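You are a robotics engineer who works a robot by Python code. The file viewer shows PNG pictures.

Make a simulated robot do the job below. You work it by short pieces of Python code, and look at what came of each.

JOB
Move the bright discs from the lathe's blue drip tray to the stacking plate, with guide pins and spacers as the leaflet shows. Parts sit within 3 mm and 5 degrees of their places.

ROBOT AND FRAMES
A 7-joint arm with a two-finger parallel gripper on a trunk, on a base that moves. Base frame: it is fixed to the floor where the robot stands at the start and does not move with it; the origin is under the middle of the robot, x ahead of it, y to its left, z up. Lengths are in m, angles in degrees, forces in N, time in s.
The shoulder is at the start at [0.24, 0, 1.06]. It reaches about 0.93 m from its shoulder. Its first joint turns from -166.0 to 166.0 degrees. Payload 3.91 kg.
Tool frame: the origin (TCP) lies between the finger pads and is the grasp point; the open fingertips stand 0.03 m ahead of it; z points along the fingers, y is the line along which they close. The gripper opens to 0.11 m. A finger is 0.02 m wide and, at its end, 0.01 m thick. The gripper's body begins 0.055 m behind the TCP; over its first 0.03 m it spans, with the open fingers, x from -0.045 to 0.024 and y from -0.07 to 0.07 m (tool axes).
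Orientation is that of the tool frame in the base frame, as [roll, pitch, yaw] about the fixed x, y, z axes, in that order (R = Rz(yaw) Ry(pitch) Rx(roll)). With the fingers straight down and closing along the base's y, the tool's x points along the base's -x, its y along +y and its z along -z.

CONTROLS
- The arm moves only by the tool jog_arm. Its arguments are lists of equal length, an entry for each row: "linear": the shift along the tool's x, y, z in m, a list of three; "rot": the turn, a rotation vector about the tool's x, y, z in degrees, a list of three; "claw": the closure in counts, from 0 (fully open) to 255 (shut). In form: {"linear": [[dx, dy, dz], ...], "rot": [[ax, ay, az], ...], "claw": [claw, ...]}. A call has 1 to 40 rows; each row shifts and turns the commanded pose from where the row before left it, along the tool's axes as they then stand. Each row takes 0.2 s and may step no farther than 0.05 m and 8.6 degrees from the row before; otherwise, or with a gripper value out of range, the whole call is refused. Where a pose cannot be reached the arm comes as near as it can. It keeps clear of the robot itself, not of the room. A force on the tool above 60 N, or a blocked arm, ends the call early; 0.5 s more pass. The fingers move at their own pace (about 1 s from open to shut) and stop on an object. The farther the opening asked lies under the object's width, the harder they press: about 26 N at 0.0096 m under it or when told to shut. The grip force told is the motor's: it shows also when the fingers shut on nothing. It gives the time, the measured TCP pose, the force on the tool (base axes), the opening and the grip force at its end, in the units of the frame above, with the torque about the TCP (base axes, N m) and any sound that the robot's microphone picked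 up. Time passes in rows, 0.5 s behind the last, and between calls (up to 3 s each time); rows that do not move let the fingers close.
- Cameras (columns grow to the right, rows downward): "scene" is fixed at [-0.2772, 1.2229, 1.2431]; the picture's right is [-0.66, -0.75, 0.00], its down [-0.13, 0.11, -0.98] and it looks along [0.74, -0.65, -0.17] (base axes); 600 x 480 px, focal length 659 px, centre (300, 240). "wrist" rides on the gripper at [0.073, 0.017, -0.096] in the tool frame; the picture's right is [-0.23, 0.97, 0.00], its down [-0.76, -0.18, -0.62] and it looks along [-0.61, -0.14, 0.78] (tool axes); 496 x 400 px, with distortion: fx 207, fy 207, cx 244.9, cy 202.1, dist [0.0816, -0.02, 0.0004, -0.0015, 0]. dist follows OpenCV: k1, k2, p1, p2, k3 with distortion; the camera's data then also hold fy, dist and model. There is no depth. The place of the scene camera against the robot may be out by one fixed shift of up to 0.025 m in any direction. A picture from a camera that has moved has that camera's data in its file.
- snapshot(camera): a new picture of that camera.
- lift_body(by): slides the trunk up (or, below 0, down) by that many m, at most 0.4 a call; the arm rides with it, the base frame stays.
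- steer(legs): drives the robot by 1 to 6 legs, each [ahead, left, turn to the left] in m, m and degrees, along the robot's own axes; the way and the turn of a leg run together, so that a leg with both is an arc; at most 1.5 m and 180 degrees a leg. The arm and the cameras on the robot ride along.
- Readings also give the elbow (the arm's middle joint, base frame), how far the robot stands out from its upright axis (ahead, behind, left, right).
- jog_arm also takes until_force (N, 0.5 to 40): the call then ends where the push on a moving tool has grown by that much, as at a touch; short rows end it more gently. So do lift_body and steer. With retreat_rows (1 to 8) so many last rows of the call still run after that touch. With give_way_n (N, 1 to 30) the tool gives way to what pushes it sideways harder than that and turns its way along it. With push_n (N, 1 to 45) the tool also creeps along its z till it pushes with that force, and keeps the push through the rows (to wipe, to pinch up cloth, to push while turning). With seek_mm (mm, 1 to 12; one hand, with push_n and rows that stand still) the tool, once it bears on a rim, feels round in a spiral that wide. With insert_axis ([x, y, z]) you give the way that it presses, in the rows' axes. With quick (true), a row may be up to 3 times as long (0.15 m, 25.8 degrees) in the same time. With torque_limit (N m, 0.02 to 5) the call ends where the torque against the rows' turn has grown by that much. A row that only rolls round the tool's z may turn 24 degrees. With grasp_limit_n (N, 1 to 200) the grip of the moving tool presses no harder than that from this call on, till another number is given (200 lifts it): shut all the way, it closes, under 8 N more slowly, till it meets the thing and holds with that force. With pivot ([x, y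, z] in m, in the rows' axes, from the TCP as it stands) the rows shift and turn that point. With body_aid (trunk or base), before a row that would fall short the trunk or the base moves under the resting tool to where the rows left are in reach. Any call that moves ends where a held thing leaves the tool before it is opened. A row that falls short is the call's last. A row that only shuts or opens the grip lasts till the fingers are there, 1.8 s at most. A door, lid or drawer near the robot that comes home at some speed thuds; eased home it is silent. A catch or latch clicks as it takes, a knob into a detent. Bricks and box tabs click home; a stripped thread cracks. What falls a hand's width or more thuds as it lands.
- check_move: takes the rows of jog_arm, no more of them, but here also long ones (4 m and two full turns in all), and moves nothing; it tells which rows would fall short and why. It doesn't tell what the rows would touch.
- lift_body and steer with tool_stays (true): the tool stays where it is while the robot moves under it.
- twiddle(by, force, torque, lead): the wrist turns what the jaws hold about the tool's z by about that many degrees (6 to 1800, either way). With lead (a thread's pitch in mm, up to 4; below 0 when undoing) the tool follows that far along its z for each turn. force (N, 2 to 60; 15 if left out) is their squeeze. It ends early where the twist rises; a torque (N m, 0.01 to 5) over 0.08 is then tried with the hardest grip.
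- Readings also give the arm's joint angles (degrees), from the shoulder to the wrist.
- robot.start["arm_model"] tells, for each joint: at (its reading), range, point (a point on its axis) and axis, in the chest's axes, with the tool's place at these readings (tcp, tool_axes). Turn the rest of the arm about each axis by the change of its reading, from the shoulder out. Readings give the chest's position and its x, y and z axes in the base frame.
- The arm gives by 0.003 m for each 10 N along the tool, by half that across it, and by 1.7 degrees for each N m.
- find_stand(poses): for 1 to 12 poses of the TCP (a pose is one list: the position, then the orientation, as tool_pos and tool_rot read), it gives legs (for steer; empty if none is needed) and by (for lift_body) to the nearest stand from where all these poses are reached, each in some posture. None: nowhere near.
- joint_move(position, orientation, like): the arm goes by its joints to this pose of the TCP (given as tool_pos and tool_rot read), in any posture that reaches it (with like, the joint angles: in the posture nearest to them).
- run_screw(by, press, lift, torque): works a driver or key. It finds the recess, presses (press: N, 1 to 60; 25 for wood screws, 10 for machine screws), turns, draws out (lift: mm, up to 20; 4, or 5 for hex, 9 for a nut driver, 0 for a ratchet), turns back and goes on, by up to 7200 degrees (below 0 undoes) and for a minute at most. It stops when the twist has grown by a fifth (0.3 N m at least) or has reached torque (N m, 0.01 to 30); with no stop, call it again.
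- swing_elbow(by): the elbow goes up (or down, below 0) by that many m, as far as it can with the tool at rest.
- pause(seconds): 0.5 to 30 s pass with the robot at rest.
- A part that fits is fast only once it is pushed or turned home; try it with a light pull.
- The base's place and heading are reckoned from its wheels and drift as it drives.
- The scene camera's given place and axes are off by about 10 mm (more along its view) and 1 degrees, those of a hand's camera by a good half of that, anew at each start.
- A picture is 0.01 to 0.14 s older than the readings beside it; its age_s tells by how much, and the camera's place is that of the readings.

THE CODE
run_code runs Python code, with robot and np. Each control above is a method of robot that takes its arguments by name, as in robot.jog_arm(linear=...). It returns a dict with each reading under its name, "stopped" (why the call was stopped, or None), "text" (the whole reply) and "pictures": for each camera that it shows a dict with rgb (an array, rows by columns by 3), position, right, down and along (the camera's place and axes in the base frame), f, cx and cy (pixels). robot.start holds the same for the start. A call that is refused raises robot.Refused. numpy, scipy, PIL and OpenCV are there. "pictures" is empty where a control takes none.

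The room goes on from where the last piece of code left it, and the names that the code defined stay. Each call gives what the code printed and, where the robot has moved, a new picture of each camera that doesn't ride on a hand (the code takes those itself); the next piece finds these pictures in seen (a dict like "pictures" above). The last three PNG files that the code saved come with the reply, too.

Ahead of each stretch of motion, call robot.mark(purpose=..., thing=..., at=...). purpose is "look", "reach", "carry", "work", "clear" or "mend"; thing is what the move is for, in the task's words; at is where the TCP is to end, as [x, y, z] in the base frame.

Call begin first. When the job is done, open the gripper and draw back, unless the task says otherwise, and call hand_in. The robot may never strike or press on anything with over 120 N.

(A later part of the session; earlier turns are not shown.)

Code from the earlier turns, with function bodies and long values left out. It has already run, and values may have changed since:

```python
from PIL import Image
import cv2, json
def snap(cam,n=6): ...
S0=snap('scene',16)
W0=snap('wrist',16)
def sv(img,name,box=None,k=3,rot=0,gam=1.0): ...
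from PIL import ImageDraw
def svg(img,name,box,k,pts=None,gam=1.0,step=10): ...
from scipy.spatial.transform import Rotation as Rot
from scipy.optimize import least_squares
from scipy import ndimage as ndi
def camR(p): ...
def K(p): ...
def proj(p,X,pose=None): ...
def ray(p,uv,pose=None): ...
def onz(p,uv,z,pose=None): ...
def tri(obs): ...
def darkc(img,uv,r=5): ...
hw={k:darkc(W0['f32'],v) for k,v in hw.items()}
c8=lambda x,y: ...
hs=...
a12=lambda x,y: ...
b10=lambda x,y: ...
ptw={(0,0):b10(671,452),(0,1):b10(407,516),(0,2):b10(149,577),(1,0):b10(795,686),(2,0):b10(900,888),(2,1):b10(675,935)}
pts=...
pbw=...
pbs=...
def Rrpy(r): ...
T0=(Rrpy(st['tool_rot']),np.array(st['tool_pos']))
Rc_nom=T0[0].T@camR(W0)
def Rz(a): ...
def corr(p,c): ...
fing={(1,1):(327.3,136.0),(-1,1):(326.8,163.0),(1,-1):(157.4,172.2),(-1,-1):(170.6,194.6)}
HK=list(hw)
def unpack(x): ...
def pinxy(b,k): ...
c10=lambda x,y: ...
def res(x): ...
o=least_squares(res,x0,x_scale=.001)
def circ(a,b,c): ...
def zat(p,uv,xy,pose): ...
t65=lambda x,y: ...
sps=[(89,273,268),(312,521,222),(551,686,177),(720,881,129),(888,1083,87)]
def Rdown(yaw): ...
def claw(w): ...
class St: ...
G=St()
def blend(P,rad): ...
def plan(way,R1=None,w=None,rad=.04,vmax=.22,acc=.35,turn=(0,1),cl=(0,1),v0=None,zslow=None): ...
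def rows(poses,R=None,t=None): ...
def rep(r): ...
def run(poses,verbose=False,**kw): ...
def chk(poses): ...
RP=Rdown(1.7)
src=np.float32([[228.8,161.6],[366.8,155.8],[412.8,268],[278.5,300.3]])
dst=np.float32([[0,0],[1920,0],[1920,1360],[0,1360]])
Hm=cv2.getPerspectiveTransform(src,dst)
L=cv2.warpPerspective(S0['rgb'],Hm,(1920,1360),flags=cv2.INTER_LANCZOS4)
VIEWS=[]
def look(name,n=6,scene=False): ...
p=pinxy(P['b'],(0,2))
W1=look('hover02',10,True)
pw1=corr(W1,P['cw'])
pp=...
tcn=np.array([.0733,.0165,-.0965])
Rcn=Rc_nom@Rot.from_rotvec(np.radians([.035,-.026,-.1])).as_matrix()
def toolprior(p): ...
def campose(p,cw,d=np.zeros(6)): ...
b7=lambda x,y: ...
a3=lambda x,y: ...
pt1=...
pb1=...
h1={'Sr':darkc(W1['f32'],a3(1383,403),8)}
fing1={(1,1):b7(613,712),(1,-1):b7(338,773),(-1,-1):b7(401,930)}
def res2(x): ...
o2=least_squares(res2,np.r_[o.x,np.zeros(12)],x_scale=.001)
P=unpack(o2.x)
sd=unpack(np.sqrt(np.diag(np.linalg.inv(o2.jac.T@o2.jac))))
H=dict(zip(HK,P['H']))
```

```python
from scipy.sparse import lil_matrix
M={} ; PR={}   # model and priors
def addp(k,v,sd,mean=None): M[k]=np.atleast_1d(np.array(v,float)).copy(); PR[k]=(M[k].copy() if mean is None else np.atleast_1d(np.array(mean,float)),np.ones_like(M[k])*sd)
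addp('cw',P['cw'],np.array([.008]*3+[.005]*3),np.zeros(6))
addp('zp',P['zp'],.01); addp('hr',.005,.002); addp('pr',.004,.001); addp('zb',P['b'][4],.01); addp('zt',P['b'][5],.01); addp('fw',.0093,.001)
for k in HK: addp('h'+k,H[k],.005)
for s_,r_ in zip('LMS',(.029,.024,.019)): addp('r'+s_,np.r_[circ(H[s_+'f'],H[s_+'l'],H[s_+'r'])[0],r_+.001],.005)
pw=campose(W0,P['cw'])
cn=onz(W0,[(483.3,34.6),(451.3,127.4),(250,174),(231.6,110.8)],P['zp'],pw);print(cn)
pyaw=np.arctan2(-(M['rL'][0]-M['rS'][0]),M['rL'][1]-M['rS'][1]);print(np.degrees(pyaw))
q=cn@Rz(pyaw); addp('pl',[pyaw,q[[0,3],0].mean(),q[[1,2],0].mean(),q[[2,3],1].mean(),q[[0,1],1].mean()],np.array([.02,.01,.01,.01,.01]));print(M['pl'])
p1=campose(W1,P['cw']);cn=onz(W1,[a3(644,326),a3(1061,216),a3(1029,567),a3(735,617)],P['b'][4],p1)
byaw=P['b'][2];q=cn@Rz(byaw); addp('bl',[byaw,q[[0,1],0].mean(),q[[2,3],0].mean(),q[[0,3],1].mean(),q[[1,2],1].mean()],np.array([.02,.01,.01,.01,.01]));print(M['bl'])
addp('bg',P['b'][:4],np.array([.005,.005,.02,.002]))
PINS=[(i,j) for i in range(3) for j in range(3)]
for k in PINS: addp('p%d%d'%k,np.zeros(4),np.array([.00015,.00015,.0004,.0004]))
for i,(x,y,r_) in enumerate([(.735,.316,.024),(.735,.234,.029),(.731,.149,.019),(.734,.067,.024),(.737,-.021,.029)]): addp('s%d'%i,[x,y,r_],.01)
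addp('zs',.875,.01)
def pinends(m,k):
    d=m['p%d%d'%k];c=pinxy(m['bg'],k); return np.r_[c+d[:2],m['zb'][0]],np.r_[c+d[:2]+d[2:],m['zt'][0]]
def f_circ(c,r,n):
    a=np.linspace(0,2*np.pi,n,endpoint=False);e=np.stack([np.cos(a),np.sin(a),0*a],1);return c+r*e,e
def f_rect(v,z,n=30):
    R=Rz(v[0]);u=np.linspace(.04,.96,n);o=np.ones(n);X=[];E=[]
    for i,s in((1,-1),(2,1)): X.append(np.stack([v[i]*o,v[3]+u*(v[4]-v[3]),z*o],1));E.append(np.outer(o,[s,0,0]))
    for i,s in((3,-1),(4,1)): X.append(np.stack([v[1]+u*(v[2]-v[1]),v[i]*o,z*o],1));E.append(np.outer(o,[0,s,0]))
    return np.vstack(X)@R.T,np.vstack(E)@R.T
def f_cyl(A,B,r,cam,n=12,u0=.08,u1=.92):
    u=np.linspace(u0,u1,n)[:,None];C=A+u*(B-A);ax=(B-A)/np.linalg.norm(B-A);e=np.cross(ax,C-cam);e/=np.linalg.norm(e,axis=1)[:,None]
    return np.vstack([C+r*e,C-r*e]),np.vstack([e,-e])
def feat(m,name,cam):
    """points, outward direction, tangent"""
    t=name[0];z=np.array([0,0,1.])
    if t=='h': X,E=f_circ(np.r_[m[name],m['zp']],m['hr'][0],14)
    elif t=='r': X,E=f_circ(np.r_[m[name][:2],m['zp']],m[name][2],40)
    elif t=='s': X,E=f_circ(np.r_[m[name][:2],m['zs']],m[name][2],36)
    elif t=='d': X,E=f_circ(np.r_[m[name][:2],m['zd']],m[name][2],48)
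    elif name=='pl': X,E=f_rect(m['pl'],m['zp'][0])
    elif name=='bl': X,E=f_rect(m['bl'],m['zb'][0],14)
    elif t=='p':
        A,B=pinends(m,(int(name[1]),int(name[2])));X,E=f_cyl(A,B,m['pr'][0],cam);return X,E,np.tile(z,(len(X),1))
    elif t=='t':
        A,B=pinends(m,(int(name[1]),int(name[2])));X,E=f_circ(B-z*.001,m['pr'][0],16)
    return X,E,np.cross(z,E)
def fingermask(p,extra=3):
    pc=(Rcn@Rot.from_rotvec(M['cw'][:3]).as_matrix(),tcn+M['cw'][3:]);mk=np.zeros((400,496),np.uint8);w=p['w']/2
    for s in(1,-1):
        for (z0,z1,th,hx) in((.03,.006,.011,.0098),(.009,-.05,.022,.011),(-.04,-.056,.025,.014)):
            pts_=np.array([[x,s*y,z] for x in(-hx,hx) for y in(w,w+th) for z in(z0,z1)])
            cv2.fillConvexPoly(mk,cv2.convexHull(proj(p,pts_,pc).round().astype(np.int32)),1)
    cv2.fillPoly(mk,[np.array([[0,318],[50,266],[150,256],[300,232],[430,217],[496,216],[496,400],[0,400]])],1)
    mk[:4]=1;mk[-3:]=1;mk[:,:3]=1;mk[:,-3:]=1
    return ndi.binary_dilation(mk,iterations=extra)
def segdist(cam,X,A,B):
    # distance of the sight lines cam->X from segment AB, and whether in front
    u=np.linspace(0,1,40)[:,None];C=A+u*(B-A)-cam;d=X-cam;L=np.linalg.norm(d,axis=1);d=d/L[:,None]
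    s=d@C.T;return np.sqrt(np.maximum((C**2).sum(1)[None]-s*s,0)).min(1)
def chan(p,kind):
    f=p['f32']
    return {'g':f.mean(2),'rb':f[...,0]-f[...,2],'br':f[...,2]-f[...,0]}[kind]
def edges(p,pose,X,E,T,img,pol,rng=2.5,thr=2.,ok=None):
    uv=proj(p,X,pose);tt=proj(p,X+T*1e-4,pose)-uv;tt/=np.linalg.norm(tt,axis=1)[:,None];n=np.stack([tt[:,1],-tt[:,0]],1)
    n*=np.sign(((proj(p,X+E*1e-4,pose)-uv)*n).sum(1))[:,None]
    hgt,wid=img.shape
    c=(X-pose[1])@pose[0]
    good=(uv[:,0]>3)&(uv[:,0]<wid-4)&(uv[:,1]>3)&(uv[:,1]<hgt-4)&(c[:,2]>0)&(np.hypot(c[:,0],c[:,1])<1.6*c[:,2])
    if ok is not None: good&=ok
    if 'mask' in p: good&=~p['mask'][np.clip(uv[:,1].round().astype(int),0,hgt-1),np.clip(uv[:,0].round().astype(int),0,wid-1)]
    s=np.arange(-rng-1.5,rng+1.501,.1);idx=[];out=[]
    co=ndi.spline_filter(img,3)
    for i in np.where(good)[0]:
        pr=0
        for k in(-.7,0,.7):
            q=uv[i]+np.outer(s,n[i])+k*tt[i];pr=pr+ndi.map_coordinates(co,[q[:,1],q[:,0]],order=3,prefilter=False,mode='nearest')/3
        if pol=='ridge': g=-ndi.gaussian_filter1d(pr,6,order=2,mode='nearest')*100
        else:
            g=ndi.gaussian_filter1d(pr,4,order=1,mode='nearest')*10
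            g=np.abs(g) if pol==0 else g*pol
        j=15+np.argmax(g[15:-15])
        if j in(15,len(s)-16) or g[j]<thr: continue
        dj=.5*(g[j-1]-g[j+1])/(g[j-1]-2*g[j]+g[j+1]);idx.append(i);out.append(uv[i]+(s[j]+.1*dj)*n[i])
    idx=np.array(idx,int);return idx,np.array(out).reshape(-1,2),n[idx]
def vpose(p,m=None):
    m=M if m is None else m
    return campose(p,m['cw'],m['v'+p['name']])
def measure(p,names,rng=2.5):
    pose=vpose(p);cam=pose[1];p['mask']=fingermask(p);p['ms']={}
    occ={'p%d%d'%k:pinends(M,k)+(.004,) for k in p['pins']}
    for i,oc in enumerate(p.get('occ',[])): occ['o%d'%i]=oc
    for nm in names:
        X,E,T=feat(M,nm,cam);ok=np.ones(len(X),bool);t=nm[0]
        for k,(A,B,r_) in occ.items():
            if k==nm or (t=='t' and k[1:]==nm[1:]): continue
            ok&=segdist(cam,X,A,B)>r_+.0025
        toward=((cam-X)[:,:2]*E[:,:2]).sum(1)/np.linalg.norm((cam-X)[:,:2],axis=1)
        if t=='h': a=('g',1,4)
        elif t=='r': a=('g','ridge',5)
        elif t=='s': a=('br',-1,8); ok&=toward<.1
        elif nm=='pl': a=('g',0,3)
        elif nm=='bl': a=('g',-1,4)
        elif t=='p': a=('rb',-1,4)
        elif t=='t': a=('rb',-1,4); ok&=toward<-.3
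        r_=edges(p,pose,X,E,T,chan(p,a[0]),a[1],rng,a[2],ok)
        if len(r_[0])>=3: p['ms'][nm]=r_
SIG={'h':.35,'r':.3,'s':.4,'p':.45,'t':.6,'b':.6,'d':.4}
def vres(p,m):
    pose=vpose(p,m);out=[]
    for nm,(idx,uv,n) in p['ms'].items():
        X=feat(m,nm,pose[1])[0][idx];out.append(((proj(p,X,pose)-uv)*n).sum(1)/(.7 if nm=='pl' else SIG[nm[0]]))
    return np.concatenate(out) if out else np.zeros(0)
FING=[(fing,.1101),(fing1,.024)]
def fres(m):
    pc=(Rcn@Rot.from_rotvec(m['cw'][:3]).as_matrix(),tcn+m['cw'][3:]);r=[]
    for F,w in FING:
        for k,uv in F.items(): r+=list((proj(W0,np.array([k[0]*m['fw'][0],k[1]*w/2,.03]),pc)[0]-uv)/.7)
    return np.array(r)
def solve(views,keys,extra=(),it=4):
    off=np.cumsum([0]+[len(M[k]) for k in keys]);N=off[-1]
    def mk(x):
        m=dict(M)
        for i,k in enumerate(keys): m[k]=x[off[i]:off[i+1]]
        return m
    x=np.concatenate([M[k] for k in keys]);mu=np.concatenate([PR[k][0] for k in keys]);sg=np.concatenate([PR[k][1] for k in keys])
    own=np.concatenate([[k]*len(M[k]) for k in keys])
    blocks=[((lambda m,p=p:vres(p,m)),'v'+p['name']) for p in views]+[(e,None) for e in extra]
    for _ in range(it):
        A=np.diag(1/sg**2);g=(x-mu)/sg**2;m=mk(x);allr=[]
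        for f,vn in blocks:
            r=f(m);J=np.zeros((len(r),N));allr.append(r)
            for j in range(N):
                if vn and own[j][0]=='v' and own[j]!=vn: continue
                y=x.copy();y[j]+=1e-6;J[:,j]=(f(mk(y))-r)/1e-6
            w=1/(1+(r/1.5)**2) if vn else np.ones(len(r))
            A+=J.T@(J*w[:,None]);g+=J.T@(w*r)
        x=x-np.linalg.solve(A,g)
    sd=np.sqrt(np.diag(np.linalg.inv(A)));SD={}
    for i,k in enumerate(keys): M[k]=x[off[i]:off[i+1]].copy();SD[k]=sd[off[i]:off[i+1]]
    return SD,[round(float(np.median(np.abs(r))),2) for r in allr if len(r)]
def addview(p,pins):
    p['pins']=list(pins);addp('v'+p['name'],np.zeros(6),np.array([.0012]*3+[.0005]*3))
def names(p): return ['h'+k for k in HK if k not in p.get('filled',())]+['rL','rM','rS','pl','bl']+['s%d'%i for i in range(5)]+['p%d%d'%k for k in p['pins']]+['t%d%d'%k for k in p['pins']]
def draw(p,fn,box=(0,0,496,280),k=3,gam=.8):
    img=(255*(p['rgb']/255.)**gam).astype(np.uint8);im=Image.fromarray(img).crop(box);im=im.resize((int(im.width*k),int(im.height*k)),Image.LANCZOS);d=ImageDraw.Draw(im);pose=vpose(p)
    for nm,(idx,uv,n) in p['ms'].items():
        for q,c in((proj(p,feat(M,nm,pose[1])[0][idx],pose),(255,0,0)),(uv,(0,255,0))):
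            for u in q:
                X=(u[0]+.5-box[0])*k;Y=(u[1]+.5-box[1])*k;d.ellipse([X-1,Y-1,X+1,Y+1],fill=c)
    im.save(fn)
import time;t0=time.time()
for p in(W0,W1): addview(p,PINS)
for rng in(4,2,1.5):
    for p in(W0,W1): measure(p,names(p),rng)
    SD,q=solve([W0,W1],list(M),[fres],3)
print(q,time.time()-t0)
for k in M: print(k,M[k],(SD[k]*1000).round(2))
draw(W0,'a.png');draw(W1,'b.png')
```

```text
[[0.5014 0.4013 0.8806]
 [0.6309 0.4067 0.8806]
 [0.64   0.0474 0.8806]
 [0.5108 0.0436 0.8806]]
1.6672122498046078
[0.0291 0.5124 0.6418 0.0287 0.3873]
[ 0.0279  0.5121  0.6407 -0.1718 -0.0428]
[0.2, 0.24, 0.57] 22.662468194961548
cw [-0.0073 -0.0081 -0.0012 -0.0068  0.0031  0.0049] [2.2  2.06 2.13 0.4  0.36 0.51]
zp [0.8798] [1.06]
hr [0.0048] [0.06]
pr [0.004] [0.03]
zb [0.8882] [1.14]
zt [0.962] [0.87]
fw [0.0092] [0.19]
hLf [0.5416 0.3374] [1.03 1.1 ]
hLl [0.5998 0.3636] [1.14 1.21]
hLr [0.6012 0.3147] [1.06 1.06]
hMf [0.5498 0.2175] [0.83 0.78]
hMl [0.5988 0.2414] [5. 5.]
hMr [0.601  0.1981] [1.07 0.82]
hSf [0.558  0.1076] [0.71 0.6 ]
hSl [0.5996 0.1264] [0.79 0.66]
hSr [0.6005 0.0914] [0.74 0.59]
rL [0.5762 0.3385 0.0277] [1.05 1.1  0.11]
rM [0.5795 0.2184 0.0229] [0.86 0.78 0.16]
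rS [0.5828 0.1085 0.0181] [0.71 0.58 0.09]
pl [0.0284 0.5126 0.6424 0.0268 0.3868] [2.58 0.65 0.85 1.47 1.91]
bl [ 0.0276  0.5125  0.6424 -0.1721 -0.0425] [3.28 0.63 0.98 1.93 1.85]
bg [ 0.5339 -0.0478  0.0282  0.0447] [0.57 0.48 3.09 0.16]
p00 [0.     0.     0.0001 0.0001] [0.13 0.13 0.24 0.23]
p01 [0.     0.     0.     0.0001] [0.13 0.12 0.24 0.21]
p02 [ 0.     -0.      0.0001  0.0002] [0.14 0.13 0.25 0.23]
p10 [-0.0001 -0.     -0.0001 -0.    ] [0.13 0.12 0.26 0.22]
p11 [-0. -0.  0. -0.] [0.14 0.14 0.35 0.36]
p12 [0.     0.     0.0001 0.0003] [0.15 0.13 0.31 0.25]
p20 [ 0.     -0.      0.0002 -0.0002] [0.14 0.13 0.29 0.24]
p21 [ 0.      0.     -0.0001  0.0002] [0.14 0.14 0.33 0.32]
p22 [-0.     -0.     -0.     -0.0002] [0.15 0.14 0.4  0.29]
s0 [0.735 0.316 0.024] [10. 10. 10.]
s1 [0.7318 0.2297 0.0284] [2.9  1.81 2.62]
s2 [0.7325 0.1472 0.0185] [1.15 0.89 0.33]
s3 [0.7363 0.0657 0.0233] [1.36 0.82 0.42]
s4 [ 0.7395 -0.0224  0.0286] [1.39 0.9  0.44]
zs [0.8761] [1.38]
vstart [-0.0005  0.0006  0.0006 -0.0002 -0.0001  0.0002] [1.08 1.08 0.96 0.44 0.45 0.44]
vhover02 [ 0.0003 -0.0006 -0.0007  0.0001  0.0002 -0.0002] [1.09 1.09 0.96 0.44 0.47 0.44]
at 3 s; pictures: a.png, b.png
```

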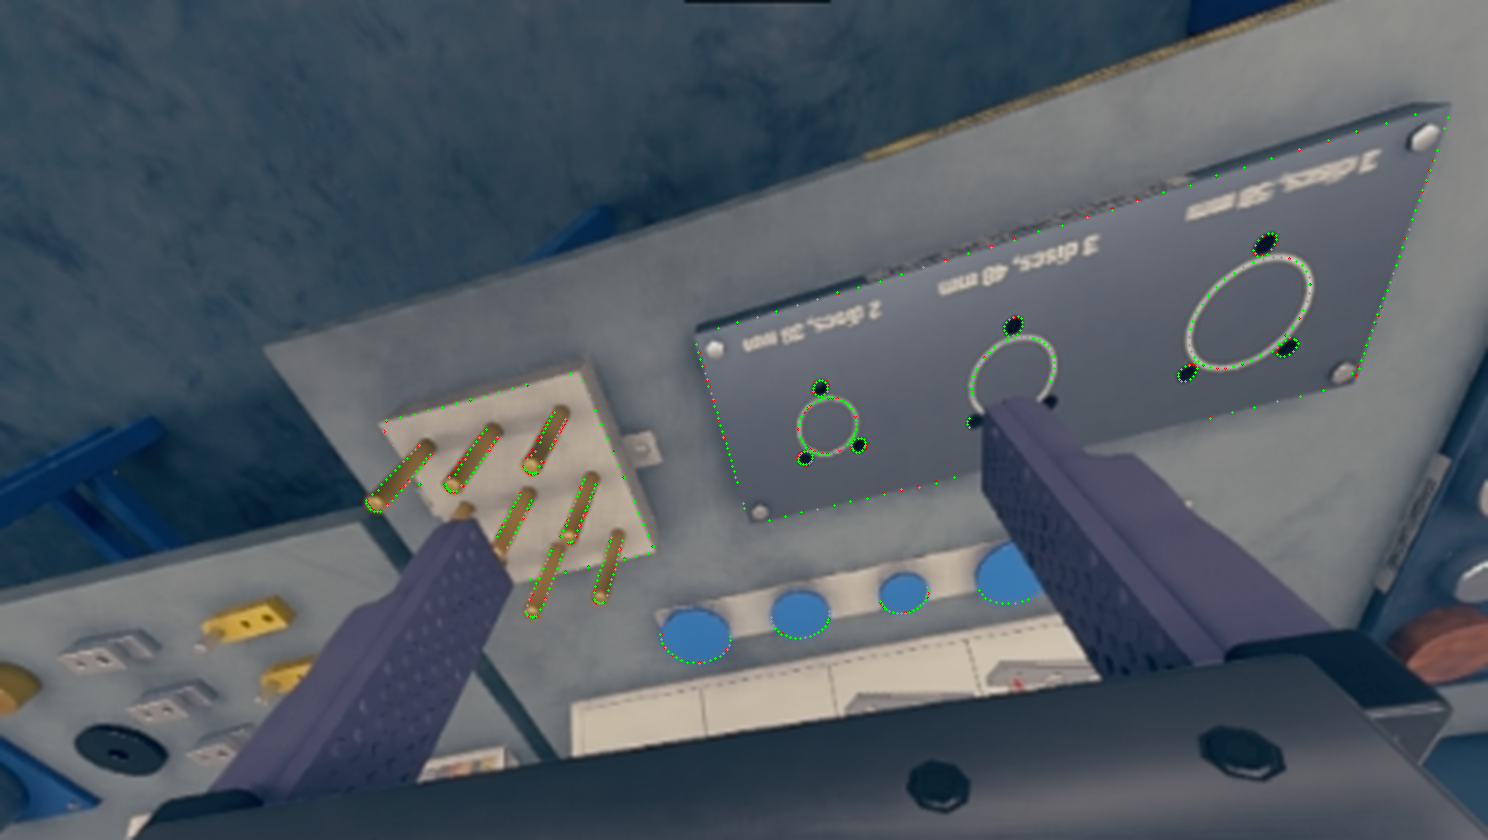

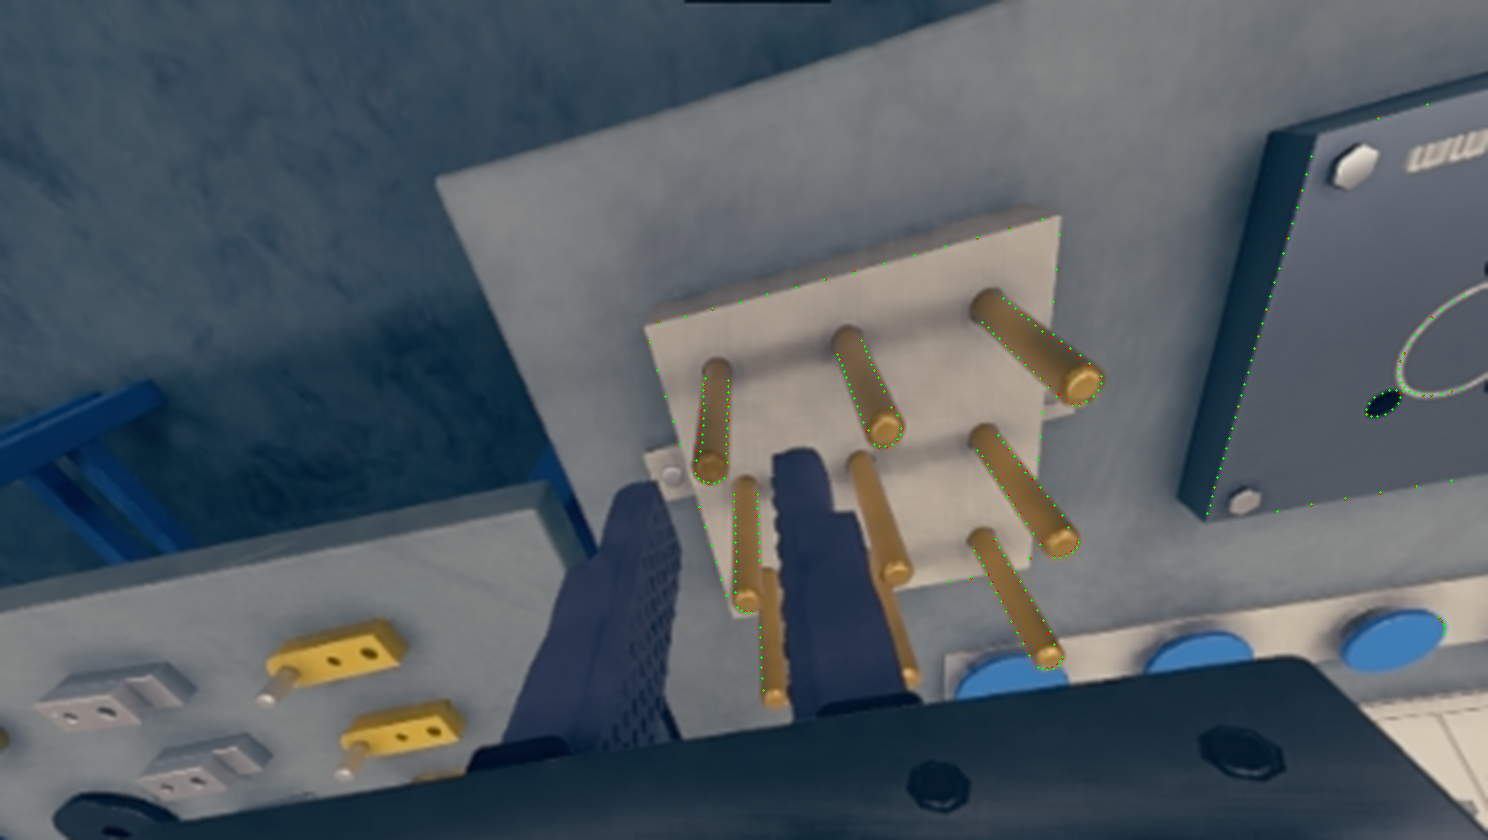

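```python
def toolest(p):
    R,t=p['prior'];d=M['v'+p['name']];return Rot.from_rotvec(d[:3]).as_matrix()@R,t+d[3:]
def offs(p):
    R,t=toolest(p);return t-p['cmd'][1],Rot.from_matrix(R@p['cmd'][0].T).as_rotvec(degrees=True)
print(offs(W1))
off=offs(W1)[0]
tg=np.r_[pinxy(M['bg'],(0,2)),M['zt'][0]+.011]-off
robot.mark(purpose='reach',thing='guide pin',at=list(tg))
pl=plan([tg+[0,0,.025],tg],rad=.015,vmax=.08,acc=.2)
pl+= [(pl[-1][0],pl[-1][1],255)]
r=run(pl)
W2=look('grip02',8,True)
left=[k for k in PINS if k!=(0,2)]
addview(W2,PINS)
for rng in(3,1.5):
    measure(W2,names(W2),rng);SD,q=solve([W2],['v'+W2['name']],it=3)
print(q,offs(W2))
draw(W2,'a.png');svg(W2['rgb'],'b.png',(180,90,320,260),7,gam=.7)
```

```text
(array([-0.0006,  0.0006, -0.0006]), array([ 0.0805, -0.009 ,  0.0891]))
t 5.0 pos [0.5357, -0.1372, 0.9735] d(mm) [-1.3  0.5 -0. ] rot [179.8, 0.0, -178.2] F [-0.3, -0.1, -0.2] M [-0.02, -0.02, 0.02] w 0.0089 25.6 stop None
grip02 cam in tool [ 0.0718  0.0167 -0.0974] [ 0.0207  0.0344 -0.1173]
[0.56] (array([-0.0004,  0.0008, -0.0001]), array([0.1788, 0.0041, 0.1296]))
at 5 s; pictures: scene, a.png, b.png
```

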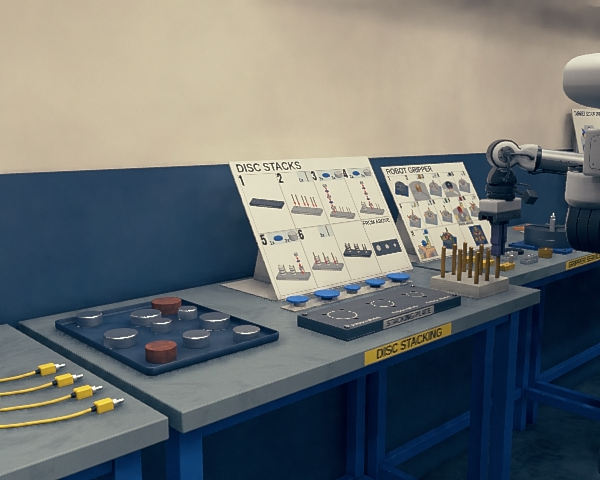

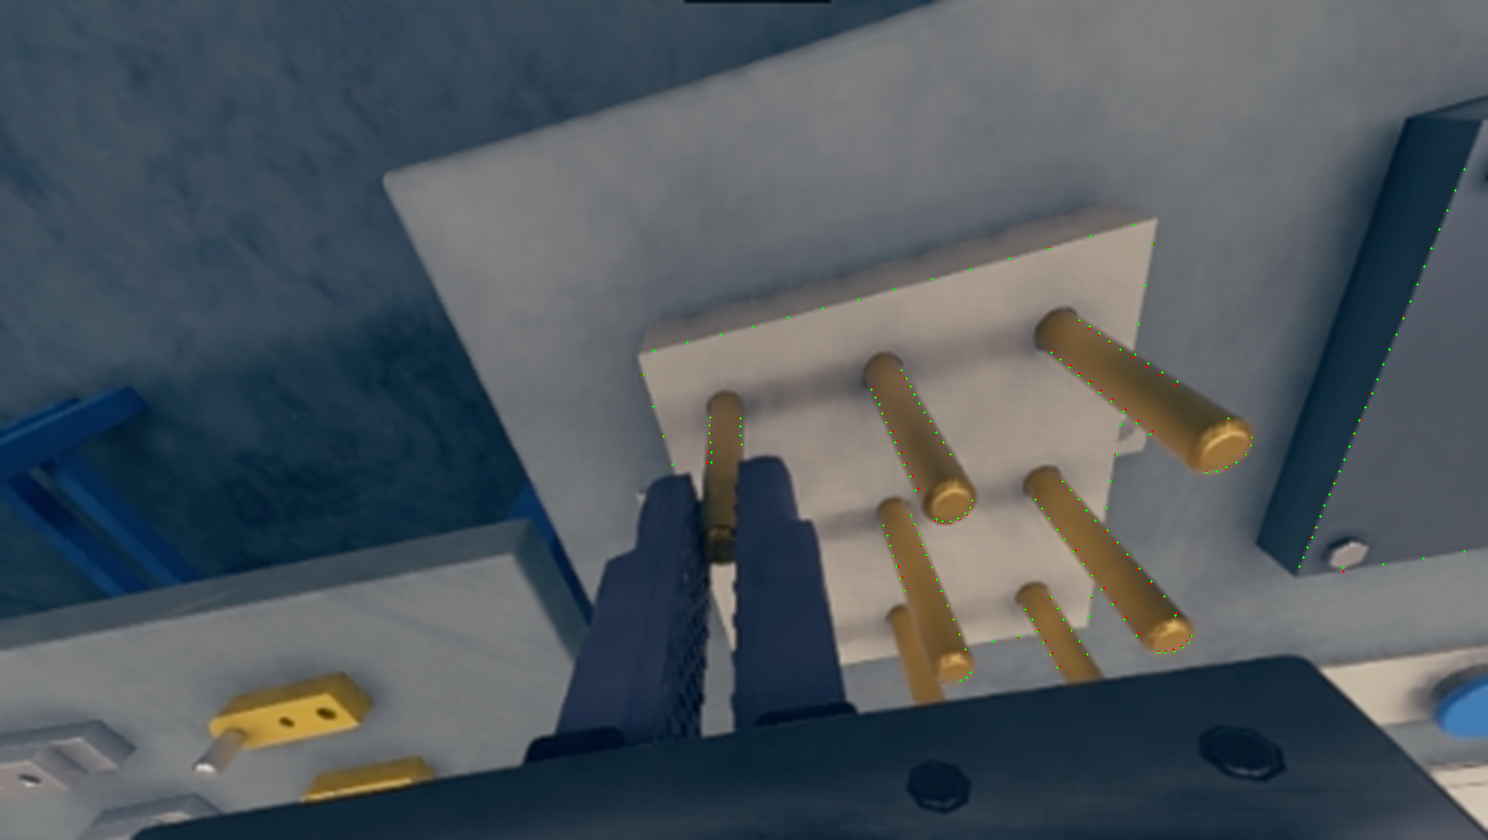

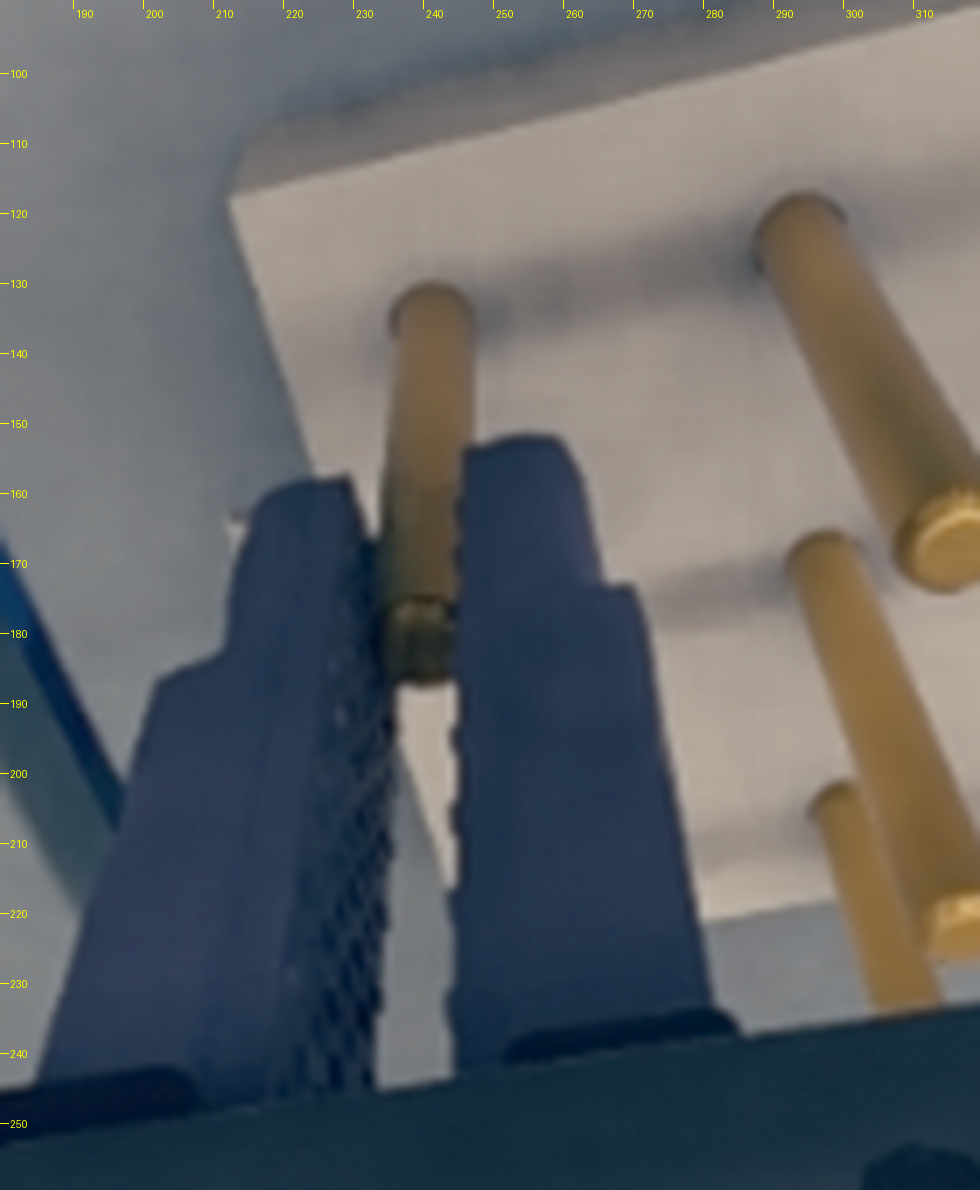

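```python
h=M['hLl']
robot.mark(purpose='carry',thing='guide pin',at=[h[0],h[1],.975])
r=run(plan([np.r_[G.t[:2],1.095],np.r_[h-off[:2],1.095],np.r_[h-off[:2],1.005]],rad=[(.06,.06),(.12,.07)],v0=(.03,.07)))
W3=look('overLl',10,True)
addview(W3,left)
svg(W3['rgb'],'b.png',(180,70,320,230),7,gam=.7,pts=proj(W3,[np.r_[M['h'+k],M['zp']] for k in HK],vpose(W3)))
svg(W3['rgb'],'a.png',(0,0,496,280),3,gam=.8,step=20)
svg(W3['scene']['rgb'],'c.png',(290,220,370,330),9,gam=.8)
```

```text
t 10.2 pos [0.6012, 0.3622, 1.0063] d(mm) [ 0.8 -0.8  1.3] rot [179.8, 0.0, -178.2] F [0.0, -0.3, -0.1] M [0.02, 0.02, 0.04] w 0.0089 25.8 stop None
overLl cam in tool [ 0.0726  0.0185 -0.0965] [ 0.0434  0.0437 -0.0704]
at 10 s; pictures: scene, b.png, a.png, c.png
```

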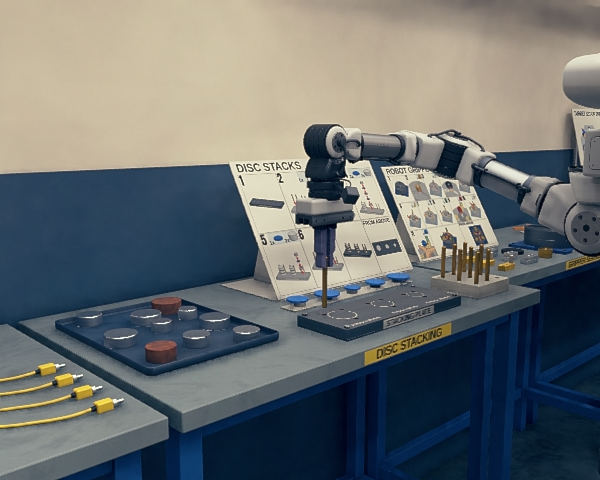

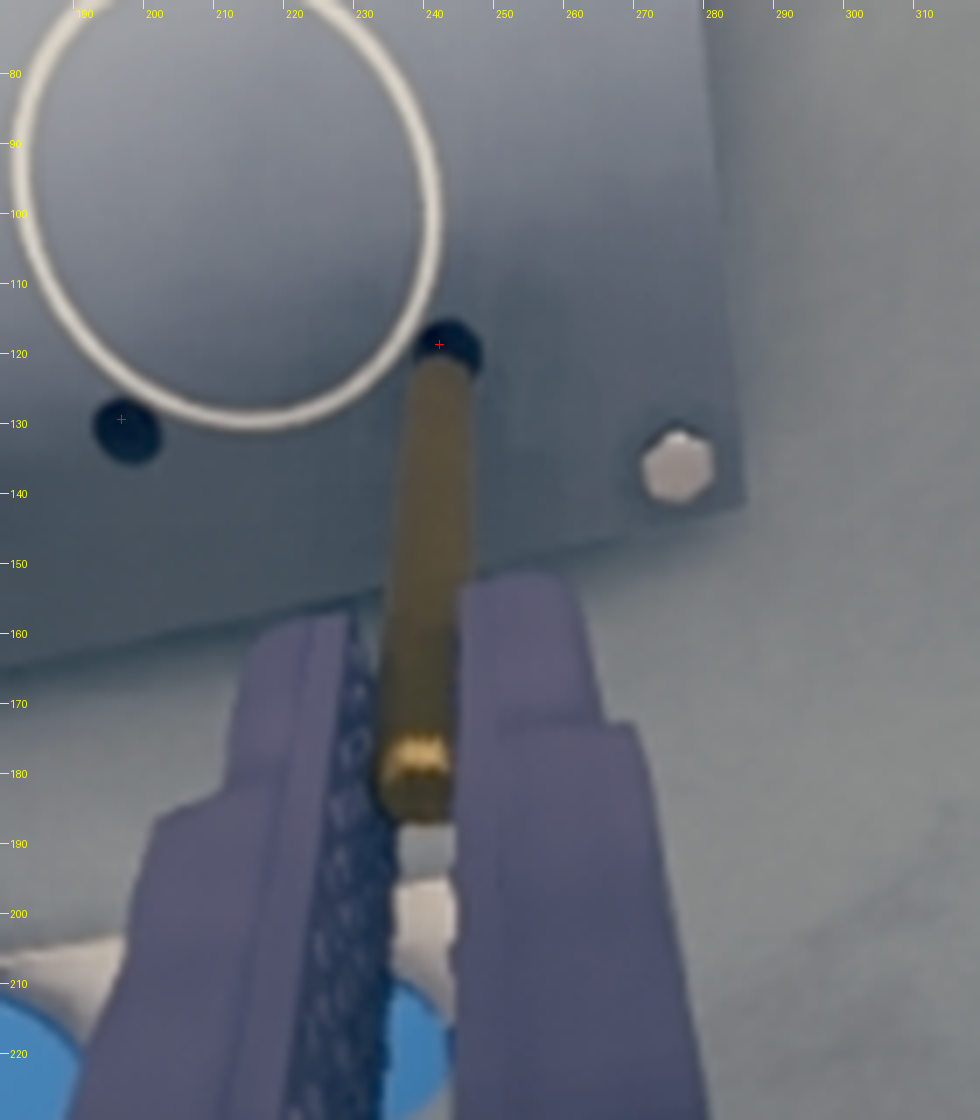

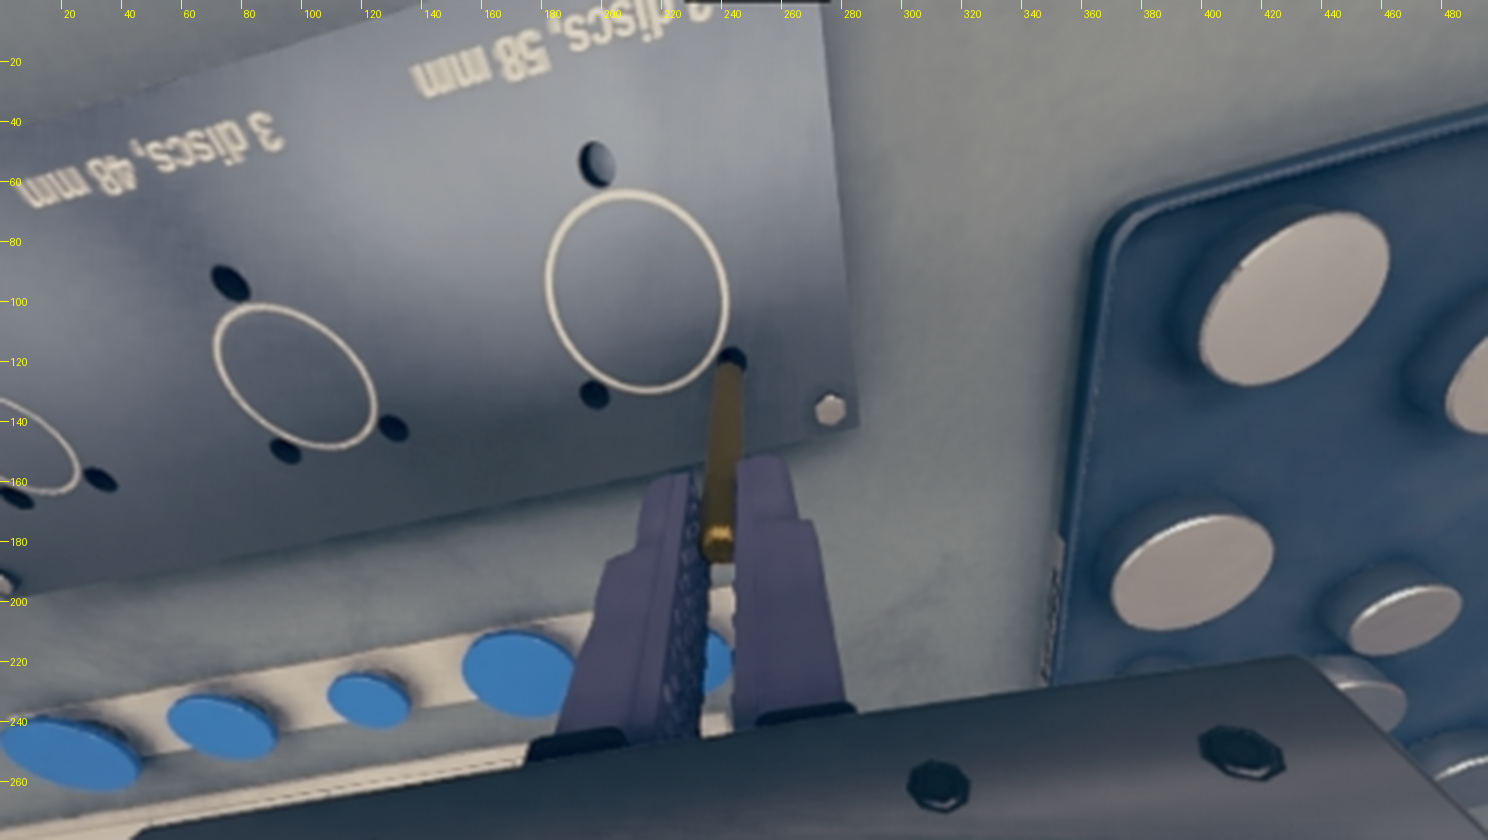

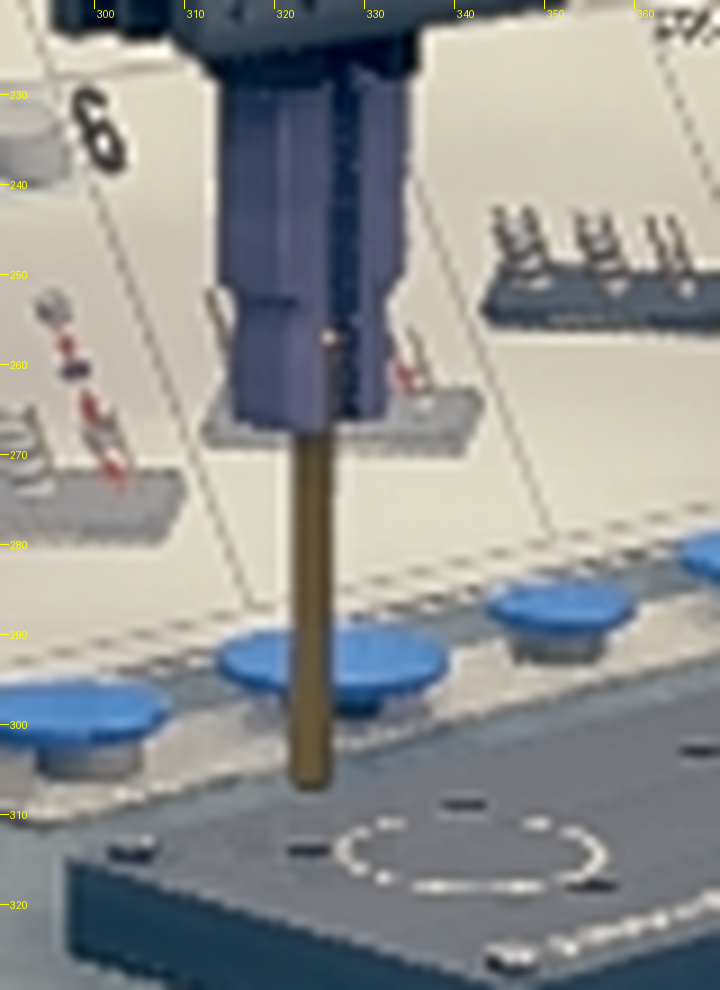

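```python
W3['occ']=[(np.r_[M['hLl'],.892],np.r_[M['hLl'],.995],.004)]
W3['filled']=['Lf']
M['s0'][:2]=[.728,.312];M['s1'][:2]=[.731,.230]
measure(W3,['rL','rM','hLr','hMf','pl'],4);solve([W3],['voverLl'],it=3)
VS=[W0,W1,W2,W3]
for rng in(3,1.5):
    for p in VS: measure(p,names(p),rng)
    SD,q=solve(VS,list(M),[fres],3)
print(q)
for k in M:
    if k[0]!='p' or k in('pl','pr'): print(k,M[k],(SD[k]*1000).round(2))
for p in VS: print(p['name'],offs(p))
def fitscene():
    def f(c):
        po=corr(S0,c);r=[]
        for k in HK: r+=list((proj(S0,np.r_[M['h'+k],M['zp']],po)[0]-hs[k])/.3)
        for k in PINS:
            A,B=pinends(M,k);r+=list((proj(S0,A,po)[0]-pbs[k])/[.3,.7])+list((proj(S0,B,po)[0]-pts[k])/[.4,.7])
        for i,(l,r_,y) in enumerate(sps): r+=list((proj(S0,np.r_[M['s%d'%i][:2],M['zs']],po)[0]-c8((l+r_)/2,y))/[.3,.5])
        R,t=toolest(W0)
        r+=list((proj(S0,R@np.array([0,.06,.03])+t,po)[0]-c10(223,886))/.6)+list((proj(S0,R@np.array([0,-.06,.03])+t,po)[0]-c10(567,866))/.6)
        return np.r_[r,c[:3]/.015,c[3:]/.018]
    o=least_squares(f,P['cs'],x_scale=.001);print('scene',o.x,np.sqrt(np.mean(o.fun**2)));return corr(S0,o.x)
ps=fitscene()
draw(W3,'a.png')
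```

```text
[0.24, 0.23, 0.26, 0.16, 0.59]
cw [-0.0068 -0.01   -0.0001 -0.0069  0.0034  0.0049] [1.56 1.11 1.2  0.35 0.24 0.5 ]
zp [0.8797] [0.65]
hr [0.005] [0.04]
pr [0.0042] [0.02]
zb [0.8881] [0.77]
zt [0.962] [0.62]
fw [0.0092] [0.19]
hLf [0.5427 0.3378] [0.57 0.49]
hLl [0.6009 0.3639] [0.6  0.51]
hLr [0.6024 0.3149] [0.56 0.45]
hMf [0.5506 0.218 ] [0.48 0.37]
hMl [0.6007 0.2402] [0.52 0.41]
hMr [0.6018 0.1983] [0.5  0.39]
hSf [0.5584 0.1077] [0.5  0.42]
hSl [0.6002 0.1265] [0.48 0.37]
hSr [0.6011 0.0915] [0.48 0.36]
rL [0.5773 0.3388 0.0277] [0.55 0.45 0.06]
rM [0.5804 0.2186 0.023 ] [0.48 0.36 0.05]
rS [0.5833 0.1085 0.0181] [0.46 0.34 0.07]
pl [0.0257 0.5127 0.6427 0.0283 0.389 ] [1.49 0.5  0.55 0.9  1.01]
bl [ 0.0253  0.5127  0.6426 -0.171  -0.0413] [2.11 0.47 0.73 1.26 1.24]
bg [ 0.5339 -0.0478  0.0257  0.0447] [0.45 0.36 2.2  0.11]
s0 [0.735 0.316 0.024] [10. 10. 10.]
s1 [0.7324 0.2298 0.0287] [0.73 0.88 0.66]
s2 [0.7335 0.147  0.0184] [0.6  0.44 0.18]
s3 [0.7366 0.0652 0.0234] [0.63 0.49 0.19]
s4 [ 0.7396 -0.023   0.0287] [0.8  0.57 0.36]
zs [0.876] [0.76]
vstart [0.0001 0.0001 0.0002 0.0001 0.0001 0.0006] [0.89 0.95 0.74 0.35 0.36 0.34]
vhover02 [ 0.0008 -0.0006 -0.0009  0.0001  0.0001 -0.0001] [0.9  1.01 0.82 0.33 0.33 0.33]
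vgrip02 [-0.0008 -0.0002 -0.0001  0.      0.0001 -0.0004] [0.95 1.04 0.93 0.34 0.34 0.32]
voverLl [-0.0004  0.0007  0.0005 -0.0003 -0.0002 -0.0002] [0.97 1.04 0.86 0.44 0.45 0.4 ]
start (array([0.0001, 0.0002, 0.0012]), array([ 0.0431, -0.0214, -0.0194]))
hover02 (array([-0.0006,  0.0005, -0.0004]), array([ 0.1098, -0.0085,  0.082 ]))
grip02 (array([-0.0005,  0.0008,  0.0001]), array([ 0.1715, -0.0175,  0.1185]))
overLl (array([0.0008, 0.0001, 0.0011]), array([0.2157, 0.0447, 0.1381]))
scene [ 0.0061  0.0032 -0.0025  0.0083  0.0112 -0.0046] 0.6871568659857619
at 10 s; pictures: a.png
```

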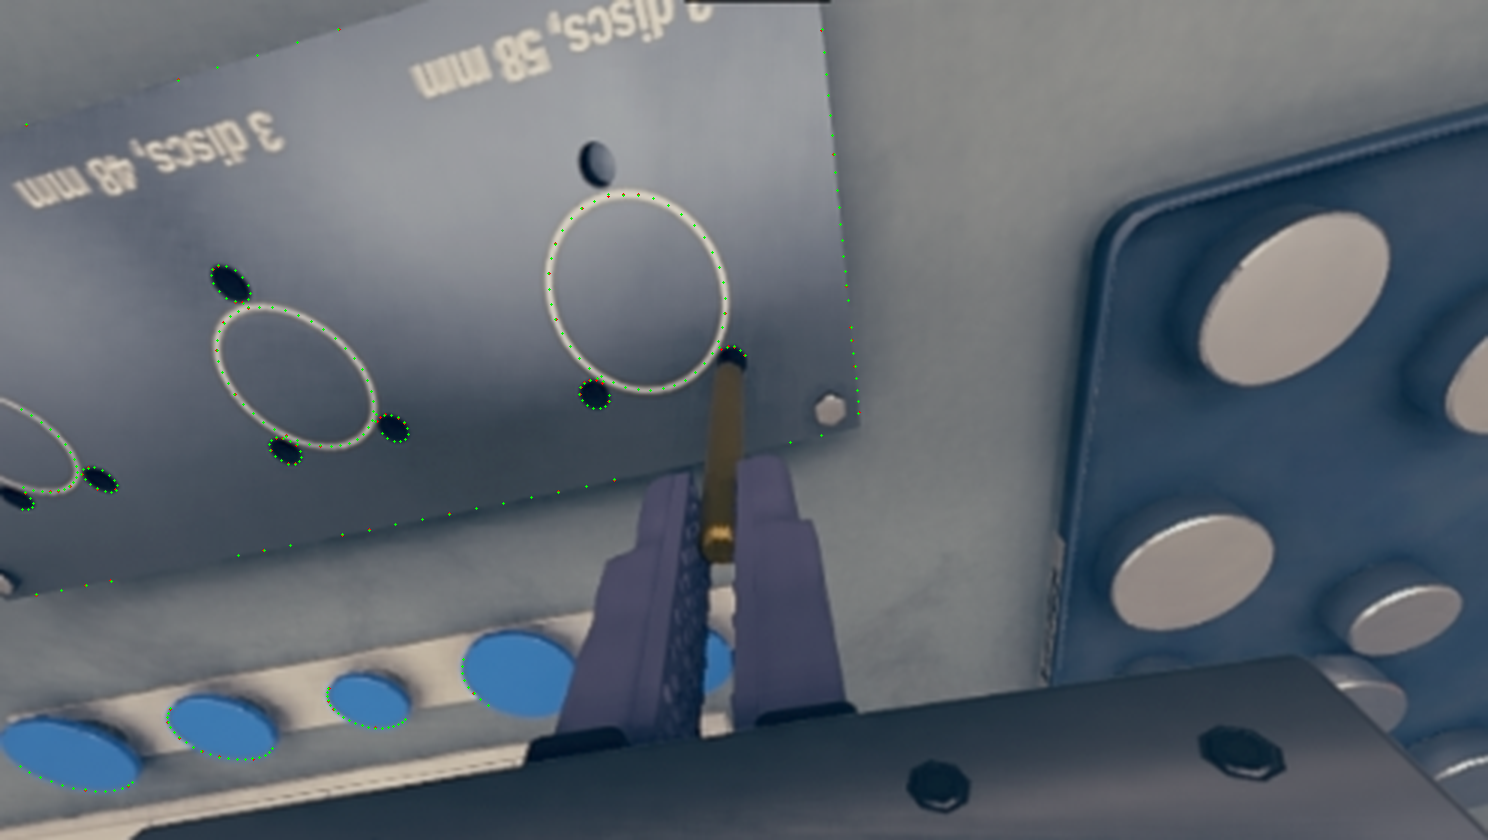

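```python
def heldpin(p,hole,A0=None,B0=None,L=None,fn=None,zfree=.03):
    pose=vpose(p);Rt,tt=toolest(p);S=p['scene']
    x=np.r_[tt+Rt@(np.array([0,0,.112]) if A0 is None else A0),tt+Rt@(np.array([0,0,.0115]) if B0 is None else B0)];x0=x.copy()
    pp={k:v for k,v in p.items() if k!='mask'};z=np.array([0,0,1.]);r0=.0041
    ztip=tt[2]-.03
    def F(x):
        A,B=x[:3],x[3:];o={}
        u1=(ztip-.012-x0[2])/(x0[5]-x0[2])
        X,E=f_cyl(A,B,r0,pose[1],16,.1,u1);o['w']=(pp,pose,X,E,np.tile(z,(len(X),1)),'rb',-1,.4)
        a=np.linspace(-.7,.7,7)+np.arctan2(*(pose[1]-A)[[1,0]]);e=np.stack([np.cos(a),np.sin(a),0*a],1)
        o['foot']=(pp,pose,A+z*.001+r0*e,e,np.cross(z,e),'rb',-1,.6)
        X,E=f_cyl(A,B,r0,ps[1],16,.06,u1+.08);o['s']=(S,ps,X,E,np.tile(z,(len(X),1)),'rb',-1,.3)
        d=(ps[1]-A)*[1,1,0];d/=np.linalg.norm(d);e=np.cross(z,d)
        o['sf']=(S,ps,A+d*.003+np.outer([-.001,0,.001],e),np.tile(-z,(3,1)),np.tile(e,(3,1)),'rb',-1,.5)
        return o
    for rng in(3,1.5):
        ms={k:edges(v[0],v[1],v[2],v[3],v[4],chan(v[0],v[5]),v[6],rng,3) for k,v in F(x).items()}
        def f(x):
            r=[]
            for k,v in F(x).items():
                idx,uv,n=ms[k]
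                if len(idx): r+=list(((proj(v[0],v[2][idx],v[1])-uv)*n).sum(1)/v[7])
            r+=list(Rt.T@(x[3:]-x0[3:])/[.0008,.0004,.0007])+list((x[:3]-x0[:3])/[.003,.002,.005])
            if L: r.append((x[5]-x[2]-L)/.0003)
            return np.array(r)
        o=least_squares(f,x,x_scale=.001,loss='soft_l1');x=o.x
    sd=np.sqrt(np.diag(np.linalg.inv(o.jac.T@o.jac)));A,B=x[:3],x[3:]
    print('n',{k:len(v[0]) for k,v in ms.items()},'rms',np.sqrt(np.mean(o.fun**2)).round(2),'sd',(1000*sd).round(2))
    print('foot in tool',(1000*Rt.T@(A-tt)).round(2),'top',(1000*Rt.T@(B-tt)).round(2),'lean(mm)',(1000*(B-A)).round(2),'foot-hole',(1000*(A-np.r_[M['h'+hole],M['zp']])).round(2))
    return A,B
A,B=heldpin(W3,'Ll')
print(proj(S0,np.r_[M['hLl'],M['zp']],ps),hs['Ll'])
```

```text
n {'w': 32, 'foot': 7, 's': 28, 'sf': 3} rms 1.81 sd [0.28 0.22 0.62 0.7  0.34 0.7 ]
foot in tool [  0.43   0.49 111.47] top [ 0.22 -1.39 11.49] lean(mm) [ 0.36 -2.25 99.97] foot-hole [-0.28  0.03 14.97]
[[323.8922 313.8129]] (323.75, 314.0)
at 10 s; pictures: none, as the robot has not moved
```

```python
def heldpin(p,hole,A0=(0,0,.1115),B0=(0,0,.0115),L=None,fn=None):
    pose=vpose(p);Rt,tt=toolest(p);S=p['scene']
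    x=np.r_[tt+Rt@np.array(A0),tt+Rt@np.array(B0),.0042,.0045];x0=x.copy()
    pp={k:v for k,v in p.items() if k!='mask'};z=np.array([0,0,1.])
    ztip=tt[2]-.03
    def F(x):
        A,B=x[:3],x[3:6];o={};r0=x[6]
        u1=(ztip-.024-x0[2])/(x0[5]-x0[2])
        X,E=f_cyl(A,B,r0,pose[1],16,.12,u1);o['w']=(pp,pose,X,E,np.tile(z,(len(X),1)),'rb',-1,.4)
        a=np.linspace(-.7,.7,7)+np.arctan2(*(pose[1]-A)[[1,0]]);e=np.stack([np.cos(a),np.sin(a),0*a],1)
        o['foot']=(pp,pose,A+z*.001+r0*e,e,np.cross(z,e),'rb',-1,.6)
        X,E=f_cyl(A,B,x[7],ps[1],16,.06,u1+.18);o['s']=(S,ps,X,E,np.tile(z,(len(X),1)),'g',1,.3)
        d=(ps[1]-A)*[1,1,0];d/=np.linalg.norm(d);e=np.cross(z,d)
        o['sf']=(S,ps,A+d*.003+np.outer([-.001,0,.001],e),np.tile(-z,(3,1)),np.tile(e,(3,1)),'g',1,.5)
        return o
    for rng in(3,1.5):
        ms={k:edges(v[0],v[1],v[2],v[3],v[4],chan(v[0],v[5]),v[6],rng,3) for k,v in F(x).items()}
        def f(x):
            r=[]
            for k,v in F(x).items():
                idx,uv,n=ms[k]
                if len(idx): r+=list(((proj(v[0],v[2][idx],v[1])-uv)*n).sum(1)/v[7])
            r+=list(Rt.T@(x[3:6]-x0[3:6])/[.0008,.0005,.0007])+list((x[:3]-x0[:3])/[.003,.002,.005])+list((x[6:]-x0[6:])/.0005)
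            if L: r.append((x[5]-x[2]-L)/.0003)
            return np.array(r)
        o=least_squares(f,x,x_scale=.001,loss='soft_l1');x=o.x
    sd=np.sqrt(np.diag(np.linalg.inv(o.jac.T@o.jac)));A,B=x[:3],x[3:6]
    print('n',{k:len(v[0]) for k,v in ms.items()},'rms',np.sqrt(np.mean(o.fun**2)).round(2),'sd',(1000*sd[:3]).round(2),'r',x[6:])
    print('foot in tool',(1000*Rt.T@(A-tt)).round(2),'top',(1000*Rt.T@(B-tt)).round(2),'lean(mm)',(1000*(B-A)).round(2),'foot-hole',(1000*(A-np.r_[M['h'+hole],M['zp']])).round(2))
    if fn:
        Fx=F(x);ims=[]
        c=proj(S,A,ps)[0].round().astype(int)
        for src,keys,box,k in((p,('w','foot'),(215,100,265,200),10),(S,('s','sf'),(c[0]-16,c[1]-50,c[0]+16,c[1]+12),16)):
            im=Image.fromarray((255*(src['rgb']/255.)**.7).astype(np.uint8)).crop(box);im=im.resize((im.width*k,im.height*k),Image.LANCZOS);d=ImageDraw.Draw(im)
            for kk in keys:
                v=Fx[kk]
                for q,cc in((proj(v[0],v[2],v[1]),(255,0,0)),(ms[kk][1],(0,255,0))):
                    for u in q:
                        X=(u[0]+.5-box[0])*k;Y=(u[1]+.5-box[1])*k;d.ellipse([X-1.5,Y-1.5,X+1.5,Y+1.5],fill=cc)
            ims.append(im)
        o_=Image.new('RGB',(ims[0].width+ims[1].width,1000));o_.paste(ims[0],(0,0));o_.paste(ims[1],(ims[0].width,0));o_.save(fn)
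    return A,B
A,B=heldpin(W3,'Ll',fn='a.png')
```

```text
n {'w': 31, 'foot': 7, 's': 31, 'sf': 3} rms 0.54 sd [0.28 0.17 0.6 ] r [0.0047 0.0047]
foot in tool [ -0.64  -0.47 113.62] top [-0.99 -0.41 11.5 ] lean(mm) [  0.43  -0.31 102.12] foot-hole [ 0.82 -0.88 12.82]
at 10 s; pictures: a.png
```

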